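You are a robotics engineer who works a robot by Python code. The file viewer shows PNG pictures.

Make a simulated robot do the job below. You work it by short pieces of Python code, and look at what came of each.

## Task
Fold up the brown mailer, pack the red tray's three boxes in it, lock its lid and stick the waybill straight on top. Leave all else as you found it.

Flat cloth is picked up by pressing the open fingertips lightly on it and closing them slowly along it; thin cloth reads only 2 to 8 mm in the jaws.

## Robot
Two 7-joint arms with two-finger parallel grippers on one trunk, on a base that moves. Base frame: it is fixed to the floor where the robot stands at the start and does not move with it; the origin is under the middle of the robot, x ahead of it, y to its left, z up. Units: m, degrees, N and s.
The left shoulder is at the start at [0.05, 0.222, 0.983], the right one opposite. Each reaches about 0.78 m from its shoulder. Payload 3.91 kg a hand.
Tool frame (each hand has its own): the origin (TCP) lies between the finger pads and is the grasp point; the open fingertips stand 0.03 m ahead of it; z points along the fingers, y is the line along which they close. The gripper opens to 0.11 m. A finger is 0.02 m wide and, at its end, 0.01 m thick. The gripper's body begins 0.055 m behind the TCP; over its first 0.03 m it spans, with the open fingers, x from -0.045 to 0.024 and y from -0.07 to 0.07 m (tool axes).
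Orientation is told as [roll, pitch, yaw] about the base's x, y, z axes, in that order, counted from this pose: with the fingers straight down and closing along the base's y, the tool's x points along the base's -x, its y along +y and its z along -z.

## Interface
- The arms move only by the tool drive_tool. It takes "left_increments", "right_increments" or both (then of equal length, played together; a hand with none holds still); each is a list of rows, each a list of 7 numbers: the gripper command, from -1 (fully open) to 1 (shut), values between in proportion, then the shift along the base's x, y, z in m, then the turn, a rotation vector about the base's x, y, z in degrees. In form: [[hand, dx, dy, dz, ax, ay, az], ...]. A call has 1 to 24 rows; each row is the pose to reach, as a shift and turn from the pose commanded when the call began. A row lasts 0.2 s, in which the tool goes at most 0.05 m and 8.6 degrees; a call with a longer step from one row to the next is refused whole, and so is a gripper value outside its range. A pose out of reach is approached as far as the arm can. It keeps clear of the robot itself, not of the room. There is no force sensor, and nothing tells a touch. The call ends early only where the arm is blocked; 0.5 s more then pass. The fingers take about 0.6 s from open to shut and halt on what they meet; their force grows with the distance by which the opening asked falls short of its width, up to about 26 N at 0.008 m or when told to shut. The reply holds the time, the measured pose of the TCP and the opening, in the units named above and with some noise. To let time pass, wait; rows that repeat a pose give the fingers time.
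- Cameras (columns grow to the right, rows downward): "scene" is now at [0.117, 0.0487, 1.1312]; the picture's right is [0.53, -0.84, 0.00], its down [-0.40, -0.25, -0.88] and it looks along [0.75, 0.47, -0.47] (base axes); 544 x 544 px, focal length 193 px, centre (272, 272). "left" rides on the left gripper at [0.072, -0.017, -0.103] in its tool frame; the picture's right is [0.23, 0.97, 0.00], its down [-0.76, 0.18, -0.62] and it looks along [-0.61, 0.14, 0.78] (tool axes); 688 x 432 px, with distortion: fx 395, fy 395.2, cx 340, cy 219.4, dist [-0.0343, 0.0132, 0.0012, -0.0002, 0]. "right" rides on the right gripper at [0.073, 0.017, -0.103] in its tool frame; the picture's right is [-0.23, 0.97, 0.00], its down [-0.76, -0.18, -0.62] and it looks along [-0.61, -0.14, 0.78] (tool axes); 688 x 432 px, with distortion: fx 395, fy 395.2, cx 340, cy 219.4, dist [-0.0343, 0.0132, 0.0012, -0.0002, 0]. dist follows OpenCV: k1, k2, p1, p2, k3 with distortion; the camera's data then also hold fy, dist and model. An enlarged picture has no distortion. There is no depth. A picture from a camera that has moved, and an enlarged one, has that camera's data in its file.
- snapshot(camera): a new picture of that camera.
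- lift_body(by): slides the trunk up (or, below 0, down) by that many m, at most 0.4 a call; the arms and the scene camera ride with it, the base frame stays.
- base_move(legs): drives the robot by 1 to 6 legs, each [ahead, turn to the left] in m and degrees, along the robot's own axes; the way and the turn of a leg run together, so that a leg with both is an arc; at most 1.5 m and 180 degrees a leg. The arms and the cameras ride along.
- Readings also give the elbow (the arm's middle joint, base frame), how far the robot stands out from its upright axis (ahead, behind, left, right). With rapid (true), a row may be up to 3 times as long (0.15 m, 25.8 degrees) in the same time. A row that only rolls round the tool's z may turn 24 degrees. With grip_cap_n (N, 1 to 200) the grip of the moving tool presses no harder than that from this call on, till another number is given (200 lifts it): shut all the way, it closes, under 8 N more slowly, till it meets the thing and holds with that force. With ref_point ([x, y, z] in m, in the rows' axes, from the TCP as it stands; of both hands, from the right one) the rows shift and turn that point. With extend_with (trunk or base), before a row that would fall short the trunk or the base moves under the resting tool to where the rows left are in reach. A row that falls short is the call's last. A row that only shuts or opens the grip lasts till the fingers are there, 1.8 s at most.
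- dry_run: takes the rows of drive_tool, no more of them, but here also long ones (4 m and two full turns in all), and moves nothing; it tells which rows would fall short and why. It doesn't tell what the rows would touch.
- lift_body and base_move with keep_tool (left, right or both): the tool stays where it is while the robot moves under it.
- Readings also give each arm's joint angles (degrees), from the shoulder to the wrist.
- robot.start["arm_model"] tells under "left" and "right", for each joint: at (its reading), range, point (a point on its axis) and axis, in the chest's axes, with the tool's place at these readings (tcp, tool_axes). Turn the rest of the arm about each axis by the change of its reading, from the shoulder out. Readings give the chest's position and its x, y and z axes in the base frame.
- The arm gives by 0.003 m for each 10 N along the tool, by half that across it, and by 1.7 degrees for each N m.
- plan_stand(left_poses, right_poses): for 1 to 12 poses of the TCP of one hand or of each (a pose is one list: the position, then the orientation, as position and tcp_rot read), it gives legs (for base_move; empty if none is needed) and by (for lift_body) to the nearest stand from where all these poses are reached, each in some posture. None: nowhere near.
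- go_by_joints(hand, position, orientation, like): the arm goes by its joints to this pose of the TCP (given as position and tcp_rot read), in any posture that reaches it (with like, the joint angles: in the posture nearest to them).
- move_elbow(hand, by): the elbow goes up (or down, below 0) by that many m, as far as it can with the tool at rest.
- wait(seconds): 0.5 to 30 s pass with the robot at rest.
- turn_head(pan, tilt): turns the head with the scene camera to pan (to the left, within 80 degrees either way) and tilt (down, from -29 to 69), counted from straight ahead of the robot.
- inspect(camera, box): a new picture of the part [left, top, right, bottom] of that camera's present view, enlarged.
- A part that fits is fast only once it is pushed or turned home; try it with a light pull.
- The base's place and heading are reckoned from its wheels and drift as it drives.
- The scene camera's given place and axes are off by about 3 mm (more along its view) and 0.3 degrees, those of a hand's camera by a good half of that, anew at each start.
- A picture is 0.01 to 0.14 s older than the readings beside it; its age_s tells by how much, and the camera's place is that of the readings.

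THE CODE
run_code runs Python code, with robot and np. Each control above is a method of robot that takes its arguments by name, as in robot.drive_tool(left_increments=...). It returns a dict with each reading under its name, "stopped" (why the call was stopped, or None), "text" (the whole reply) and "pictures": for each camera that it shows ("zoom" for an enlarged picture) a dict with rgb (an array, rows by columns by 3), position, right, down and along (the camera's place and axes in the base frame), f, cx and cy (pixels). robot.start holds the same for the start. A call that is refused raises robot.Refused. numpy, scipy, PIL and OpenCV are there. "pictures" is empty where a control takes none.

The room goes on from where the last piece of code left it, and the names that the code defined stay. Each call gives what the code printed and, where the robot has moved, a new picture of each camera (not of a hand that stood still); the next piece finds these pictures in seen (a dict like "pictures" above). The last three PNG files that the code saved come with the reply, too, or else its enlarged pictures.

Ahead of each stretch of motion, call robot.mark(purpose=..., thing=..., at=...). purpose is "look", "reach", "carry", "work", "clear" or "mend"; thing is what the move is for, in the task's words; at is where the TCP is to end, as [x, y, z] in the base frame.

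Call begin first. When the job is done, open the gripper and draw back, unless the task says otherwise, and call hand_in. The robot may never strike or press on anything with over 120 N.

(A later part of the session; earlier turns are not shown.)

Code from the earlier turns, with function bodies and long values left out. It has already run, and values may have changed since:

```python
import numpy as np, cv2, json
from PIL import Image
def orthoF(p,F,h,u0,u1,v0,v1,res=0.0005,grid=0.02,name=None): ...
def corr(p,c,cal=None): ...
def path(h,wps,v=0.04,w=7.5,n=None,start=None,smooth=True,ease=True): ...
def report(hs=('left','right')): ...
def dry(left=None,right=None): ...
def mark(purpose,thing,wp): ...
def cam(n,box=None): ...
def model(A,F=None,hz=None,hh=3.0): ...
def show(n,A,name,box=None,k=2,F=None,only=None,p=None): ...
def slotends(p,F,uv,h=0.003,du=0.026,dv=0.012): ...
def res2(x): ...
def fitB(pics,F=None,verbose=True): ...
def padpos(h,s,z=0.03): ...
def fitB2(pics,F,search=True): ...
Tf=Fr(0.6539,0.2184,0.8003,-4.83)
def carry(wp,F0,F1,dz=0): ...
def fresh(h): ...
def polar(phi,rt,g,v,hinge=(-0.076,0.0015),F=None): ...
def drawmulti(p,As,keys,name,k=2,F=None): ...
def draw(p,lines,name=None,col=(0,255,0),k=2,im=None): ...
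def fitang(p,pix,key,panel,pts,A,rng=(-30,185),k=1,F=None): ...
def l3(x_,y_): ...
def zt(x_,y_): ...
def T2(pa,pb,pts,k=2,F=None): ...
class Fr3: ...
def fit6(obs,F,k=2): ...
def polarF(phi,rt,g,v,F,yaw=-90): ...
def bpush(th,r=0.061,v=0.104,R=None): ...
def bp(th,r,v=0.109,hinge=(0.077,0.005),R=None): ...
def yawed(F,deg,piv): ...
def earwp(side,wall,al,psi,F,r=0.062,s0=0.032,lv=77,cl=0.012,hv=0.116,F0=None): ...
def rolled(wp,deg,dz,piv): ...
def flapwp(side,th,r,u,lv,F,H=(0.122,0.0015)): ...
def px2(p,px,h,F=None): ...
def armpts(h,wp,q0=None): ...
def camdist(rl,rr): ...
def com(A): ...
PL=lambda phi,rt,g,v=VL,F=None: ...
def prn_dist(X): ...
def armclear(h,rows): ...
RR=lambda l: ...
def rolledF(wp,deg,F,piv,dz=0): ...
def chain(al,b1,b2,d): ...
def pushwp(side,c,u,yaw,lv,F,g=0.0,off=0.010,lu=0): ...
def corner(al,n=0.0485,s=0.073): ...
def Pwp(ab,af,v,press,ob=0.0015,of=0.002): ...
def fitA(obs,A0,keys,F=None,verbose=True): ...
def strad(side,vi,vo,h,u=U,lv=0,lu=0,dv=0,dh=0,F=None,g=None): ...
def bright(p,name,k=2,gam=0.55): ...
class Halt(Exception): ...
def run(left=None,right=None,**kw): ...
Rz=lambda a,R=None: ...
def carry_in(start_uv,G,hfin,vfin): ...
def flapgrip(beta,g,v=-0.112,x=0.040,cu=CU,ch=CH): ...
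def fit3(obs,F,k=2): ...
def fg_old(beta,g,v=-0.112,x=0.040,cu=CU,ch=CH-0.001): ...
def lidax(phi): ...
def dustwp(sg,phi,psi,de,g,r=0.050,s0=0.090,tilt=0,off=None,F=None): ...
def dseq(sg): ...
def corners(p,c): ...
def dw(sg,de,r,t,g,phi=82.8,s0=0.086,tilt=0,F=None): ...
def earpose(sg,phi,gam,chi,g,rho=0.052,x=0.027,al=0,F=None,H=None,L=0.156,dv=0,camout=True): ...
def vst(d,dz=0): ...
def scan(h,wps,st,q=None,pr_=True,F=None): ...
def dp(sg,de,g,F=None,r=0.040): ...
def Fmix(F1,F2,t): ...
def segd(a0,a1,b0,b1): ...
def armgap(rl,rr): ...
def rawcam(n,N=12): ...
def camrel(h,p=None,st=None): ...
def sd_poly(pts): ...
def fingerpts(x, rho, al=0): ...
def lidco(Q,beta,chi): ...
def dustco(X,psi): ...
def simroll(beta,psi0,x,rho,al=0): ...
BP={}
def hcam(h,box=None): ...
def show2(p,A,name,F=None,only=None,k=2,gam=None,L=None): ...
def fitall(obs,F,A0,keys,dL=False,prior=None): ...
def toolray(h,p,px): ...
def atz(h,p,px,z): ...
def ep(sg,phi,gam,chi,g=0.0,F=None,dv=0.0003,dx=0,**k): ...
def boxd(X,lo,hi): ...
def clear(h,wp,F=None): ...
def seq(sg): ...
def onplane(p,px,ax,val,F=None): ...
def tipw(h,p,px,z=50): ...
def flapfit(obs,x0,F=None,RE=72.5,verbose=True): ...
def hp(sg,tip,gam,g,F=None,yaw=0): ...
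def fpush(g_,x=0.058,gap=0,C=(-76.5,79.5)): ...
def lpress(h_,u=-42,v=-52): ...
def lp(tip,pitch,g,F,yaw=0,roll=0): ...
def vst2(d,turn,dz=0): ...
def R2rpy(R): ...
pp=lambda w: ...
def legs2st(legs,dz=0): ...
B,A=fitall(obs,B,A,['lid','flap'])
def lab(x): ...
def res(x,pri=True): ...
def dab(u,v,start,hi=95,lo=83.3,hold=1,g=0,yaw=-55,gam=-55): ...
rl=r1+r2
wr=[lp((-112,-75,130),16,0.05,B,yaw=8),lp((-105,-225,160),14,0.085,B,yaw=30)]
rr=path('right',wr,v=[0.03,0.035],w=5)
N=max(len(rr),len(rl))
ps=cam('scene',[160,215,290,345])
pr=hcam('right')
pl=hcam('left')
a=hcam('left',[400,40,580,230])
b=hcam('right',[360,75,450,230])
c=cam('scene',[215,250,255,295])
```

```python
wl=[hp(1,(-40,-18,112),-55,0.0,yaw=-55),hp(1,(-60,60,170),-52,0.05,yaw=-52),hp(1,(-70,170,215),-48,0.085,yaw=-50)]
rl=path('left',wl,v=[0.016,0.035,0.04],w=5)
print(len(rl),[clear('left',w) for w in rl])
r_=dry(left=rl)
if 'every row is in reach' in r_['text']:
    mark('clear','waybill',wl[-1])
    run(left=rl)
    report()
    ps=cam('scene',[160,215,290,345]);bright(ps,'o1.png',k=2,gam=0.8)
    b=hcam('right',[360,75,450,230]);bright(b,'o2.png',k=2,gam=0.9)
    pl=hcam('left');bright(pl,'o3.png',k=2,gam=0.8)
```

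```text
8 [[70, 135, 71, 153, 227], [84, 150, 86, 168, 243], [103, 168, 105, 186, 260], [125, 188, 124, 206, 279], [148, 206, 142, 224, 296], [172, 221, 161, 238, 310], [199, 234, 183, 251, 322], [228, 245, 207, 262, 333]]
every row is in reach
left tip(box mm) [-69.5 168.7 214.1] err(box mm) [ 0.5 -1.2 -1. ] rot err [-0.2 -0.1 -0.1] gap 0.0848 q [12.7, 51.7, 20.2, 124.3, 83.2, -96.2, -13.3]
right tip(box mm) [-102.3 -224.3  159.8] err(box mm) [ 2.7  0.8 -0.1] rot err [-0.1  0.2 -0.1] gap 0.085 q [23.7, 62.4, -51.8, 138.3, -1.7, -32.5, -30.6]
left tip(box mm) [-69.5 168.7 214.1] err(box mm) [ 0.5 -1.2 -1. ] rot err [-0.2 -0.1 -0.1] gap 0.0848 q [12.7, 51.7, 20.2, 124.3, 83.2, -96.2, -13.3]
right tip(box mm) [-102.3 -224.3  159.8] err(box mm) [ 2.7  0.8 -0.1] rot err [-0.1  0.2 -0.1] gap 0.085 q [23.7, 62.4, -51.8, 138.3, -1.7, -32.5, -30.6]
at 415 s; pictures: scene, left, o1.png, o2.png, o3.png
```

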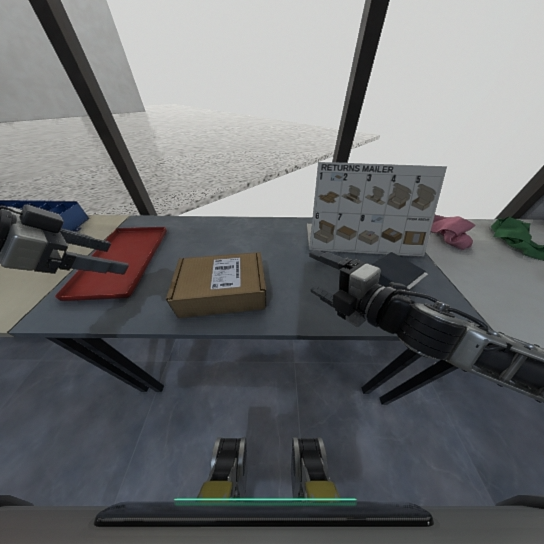

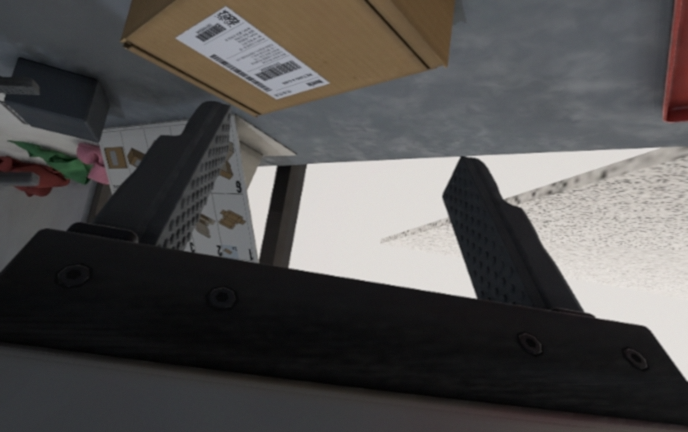

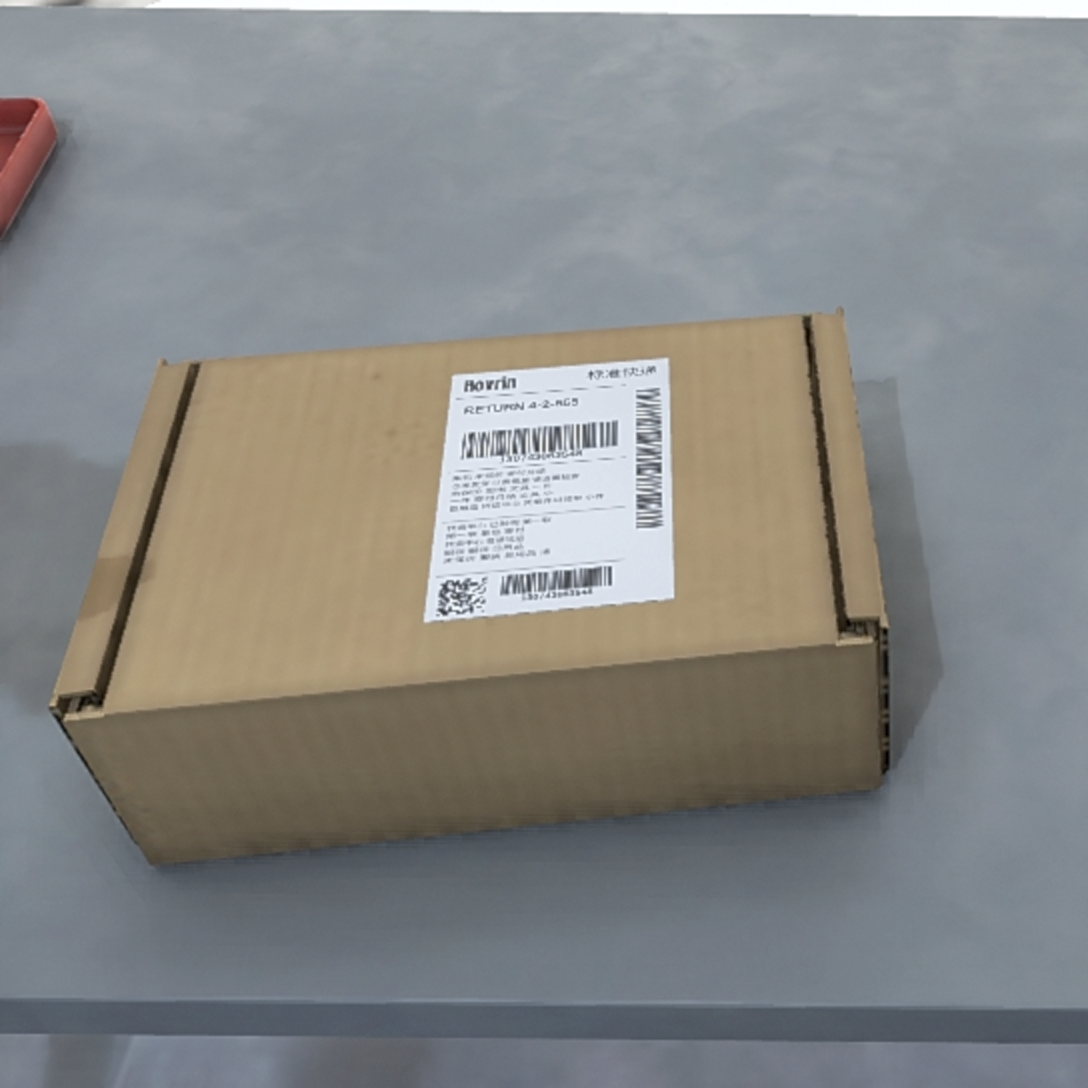

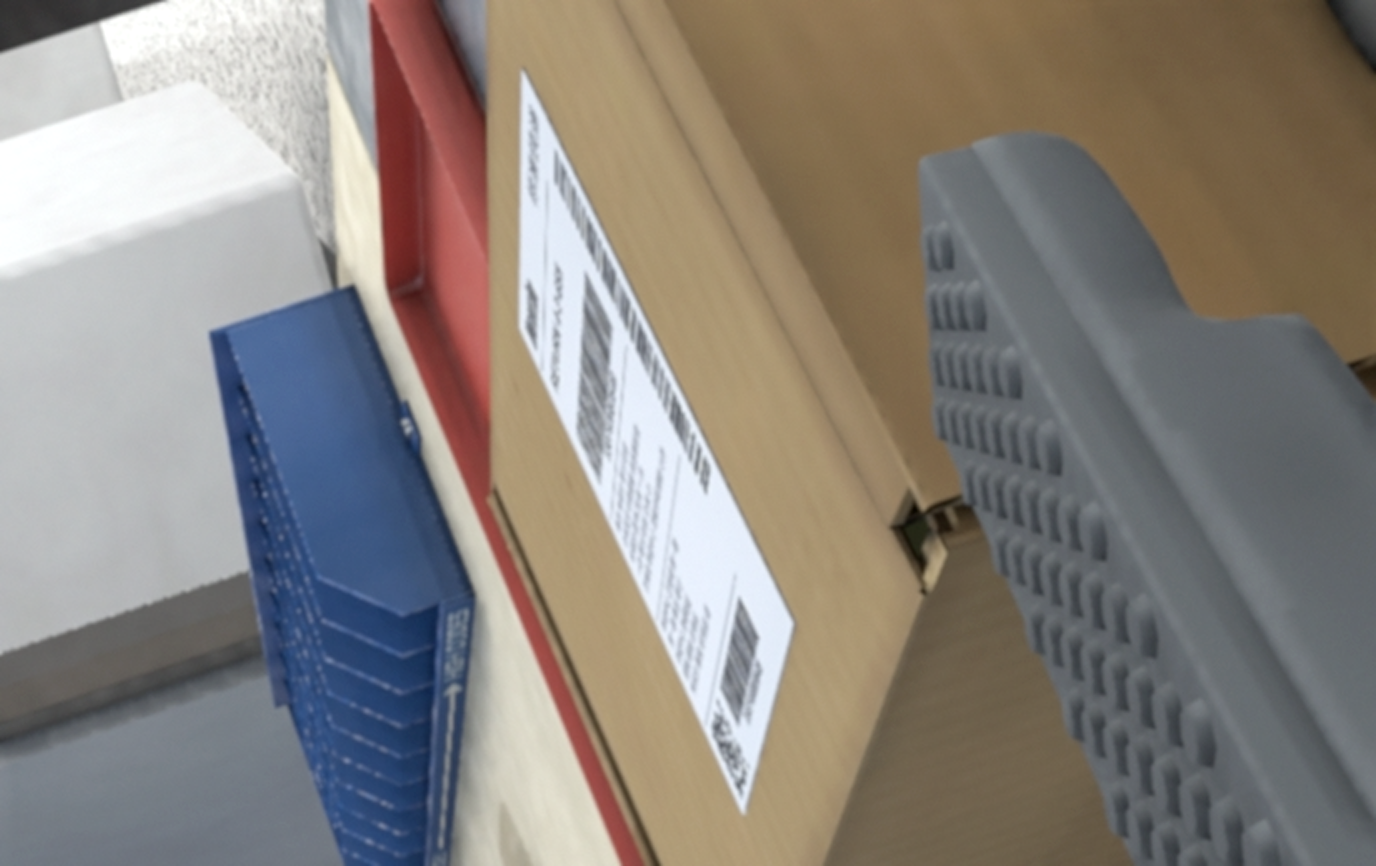

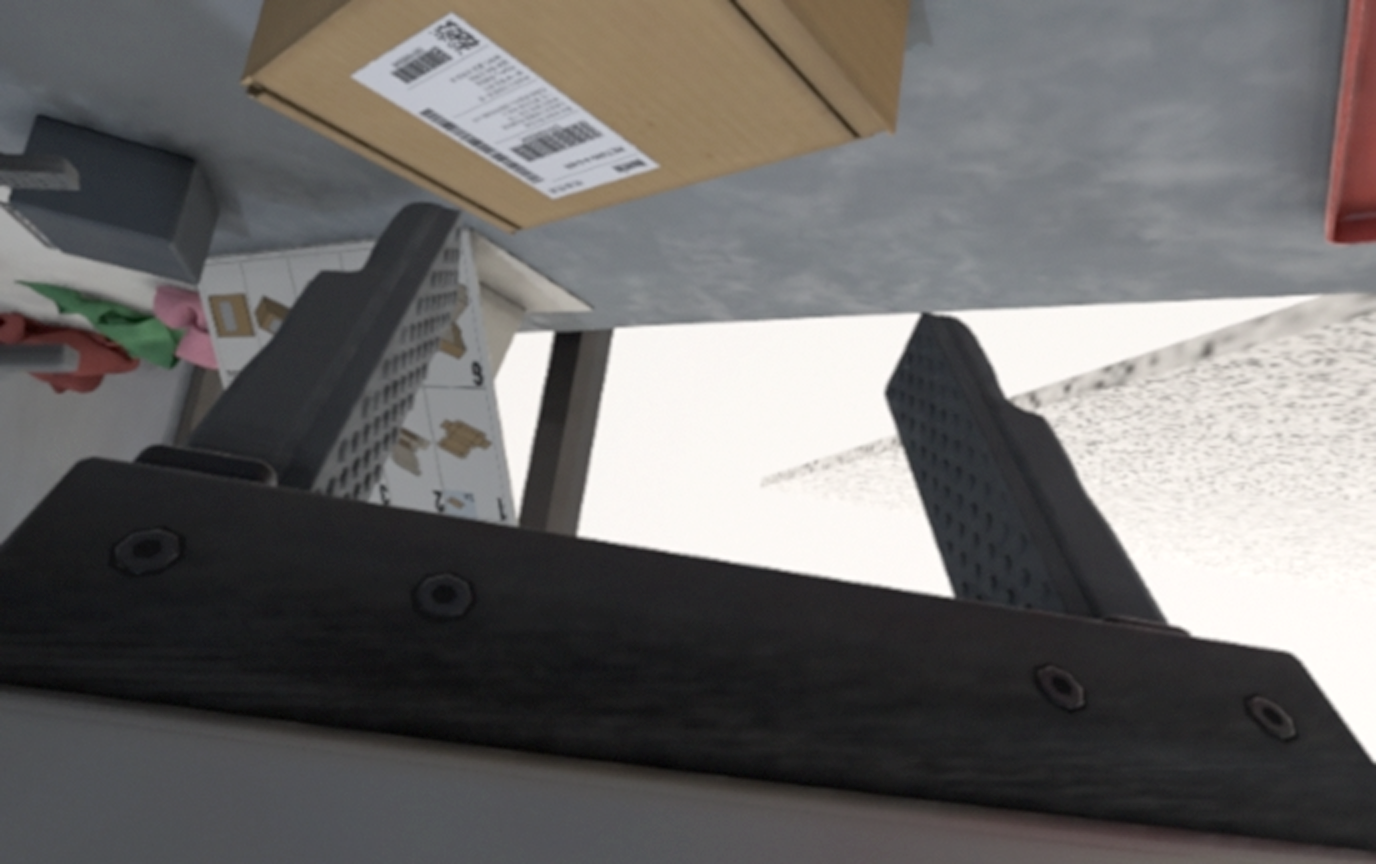

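```python
C={n:px2(ps,px,0.0805) for n,px in(('fl',(453,375)),('fr',(668,358)),('nl',(424,622)),('nr',(675,599)))}
print({k:v.round(1) for k,v in C.items()})
d=(C['fl']+C['fr']-C['nl']-C['nr'])/2;print('label yaw',np.degrees(np.arctan2(d[1],d[0])).round(2),'len',np.linalg.norm(d).round(1),'centre',(sum(C.values())/4).round(1))
a,b=px2(ps,(66,715),0.080),px2(ps,(876,641),0.080);print('front edge',a.round(1),b.round(1))
orthoF(ps,B,0.0805,-0.095,0.095,-0.135,0.135,res=0.00025,name='o1.png')
p0=cam('scene');s0=robot.start['pictures']['scene']
im1=orthoF(p0,Tf,0.0,-0.2,0.42,-0.75,0.65,res=0.0013,grid=0.1)
im0=orthoF(corr(s0,'s'),Tf,0.0,-0.2,0.42,-0.75,0.65,res=0.0013,grid=0.1)
Image.fromarray(np.vstack([im0,im1])).save('o2.png')
z1=cam('scene',[160,285,190,325]);z2=cam('scene',[250,280,280,320])
Image.fromarray(np.hstack([bright(z1,'t1.png',k=1,gam=0.7),bright(z2,'t2.png',k=1,gam=0.7)])).save('o3.png')
Image.open('o1.png').save('o1.png');Image.open('o2.png').save('o2.png');Image.open('o3.png').save('o3.png')
```

```text
{'fl': array([56.9, 18.1, 80.5]), 'fr': array([ 56.8, -57.5,  80.5]), 'nl': array([-57.6,  17.9,  80.5]), 'nr': array([-57.8, -58. ,  80.5])}
label yaw 0.19 len 114.5 centre [ -0.4 -19.9  80.5]
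front edge [-79.8 117.4  80. ] [ -81.7 -118.    80. ]
at 415 s; pictures: o1.png, o2.png, o3.png
```

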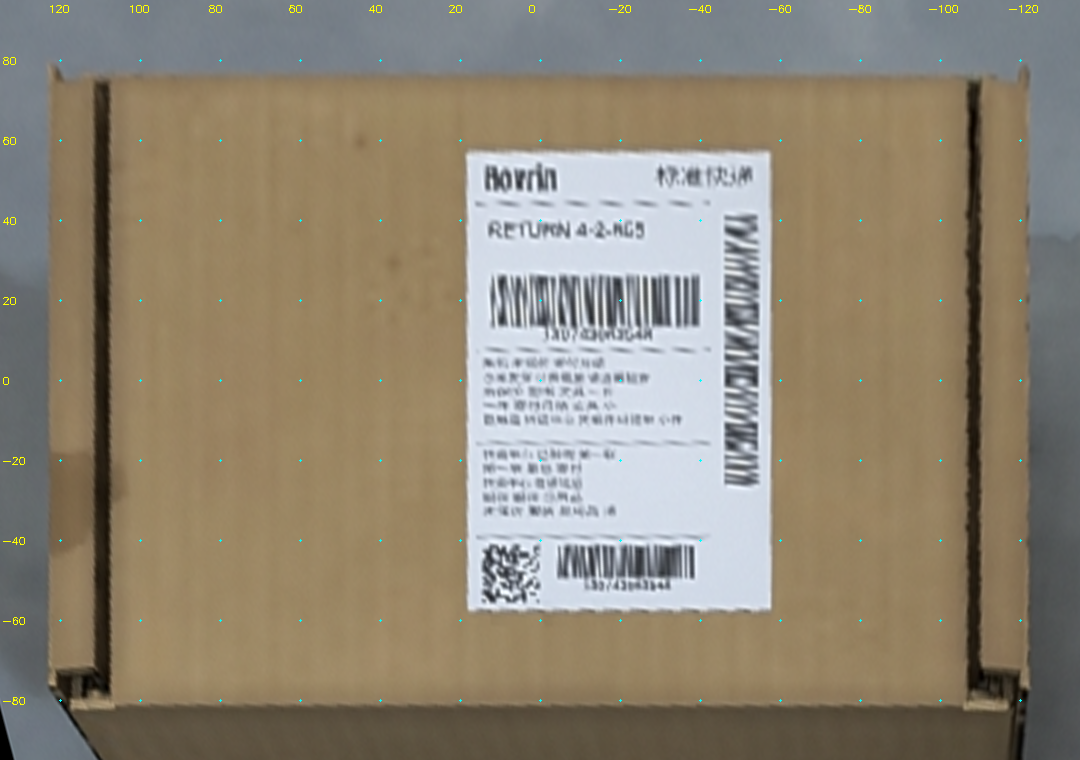

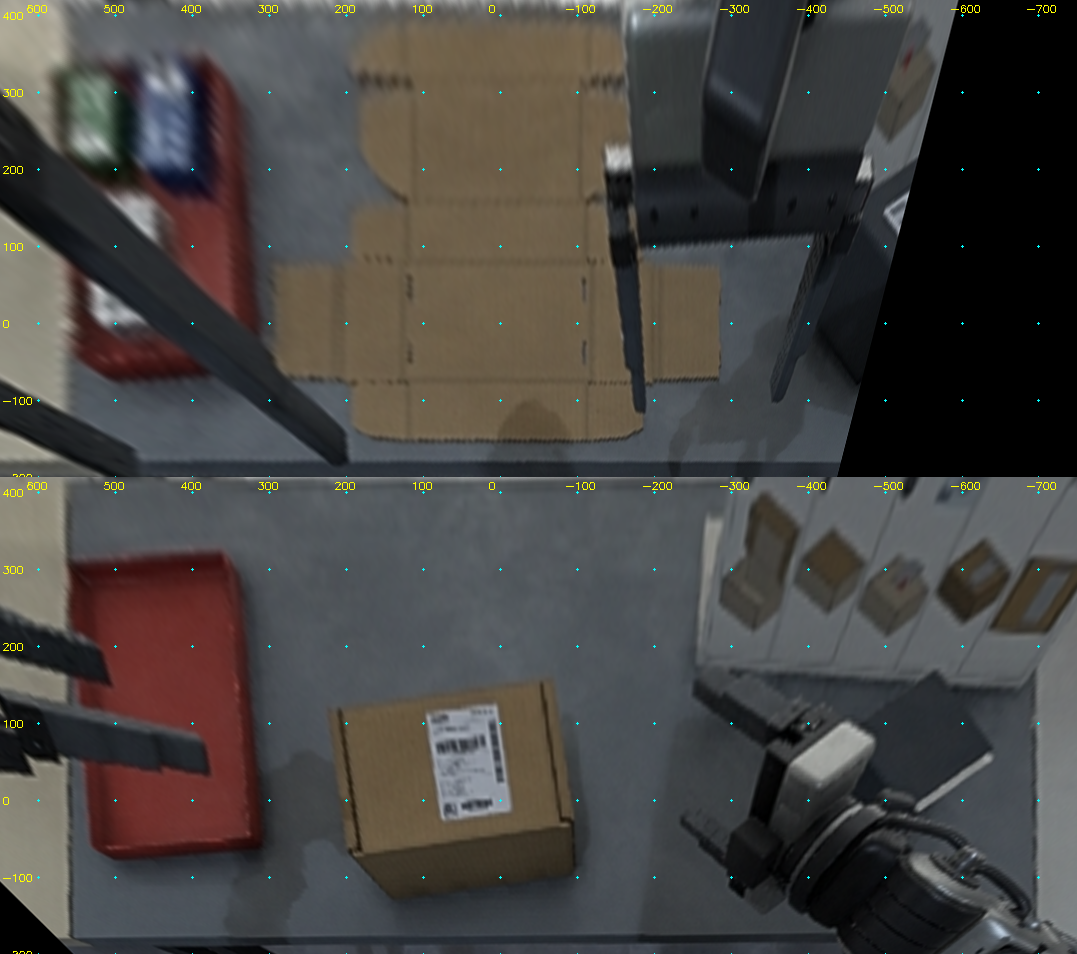

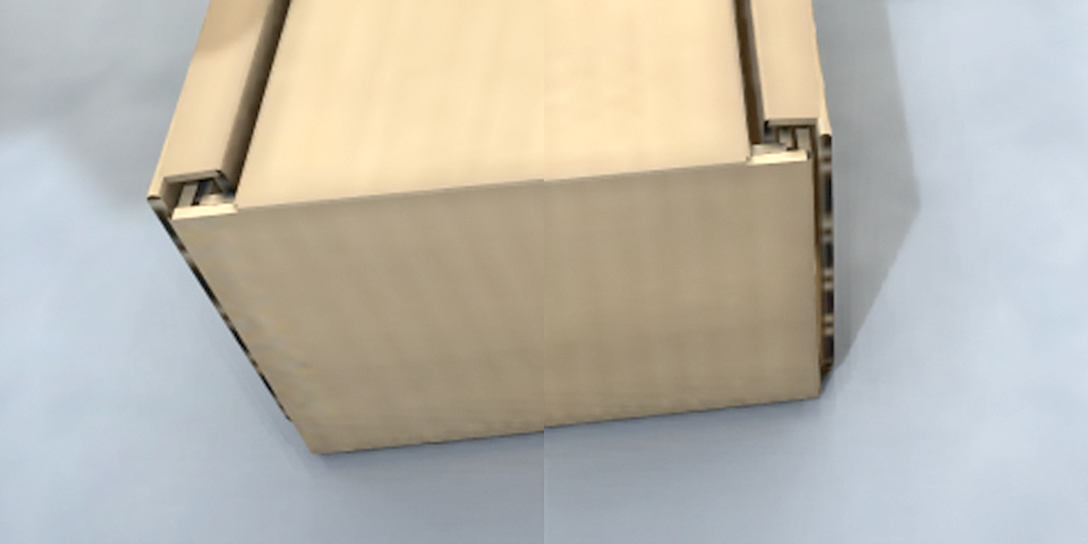

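Request:
hand_in()

```text
Handed in.
```

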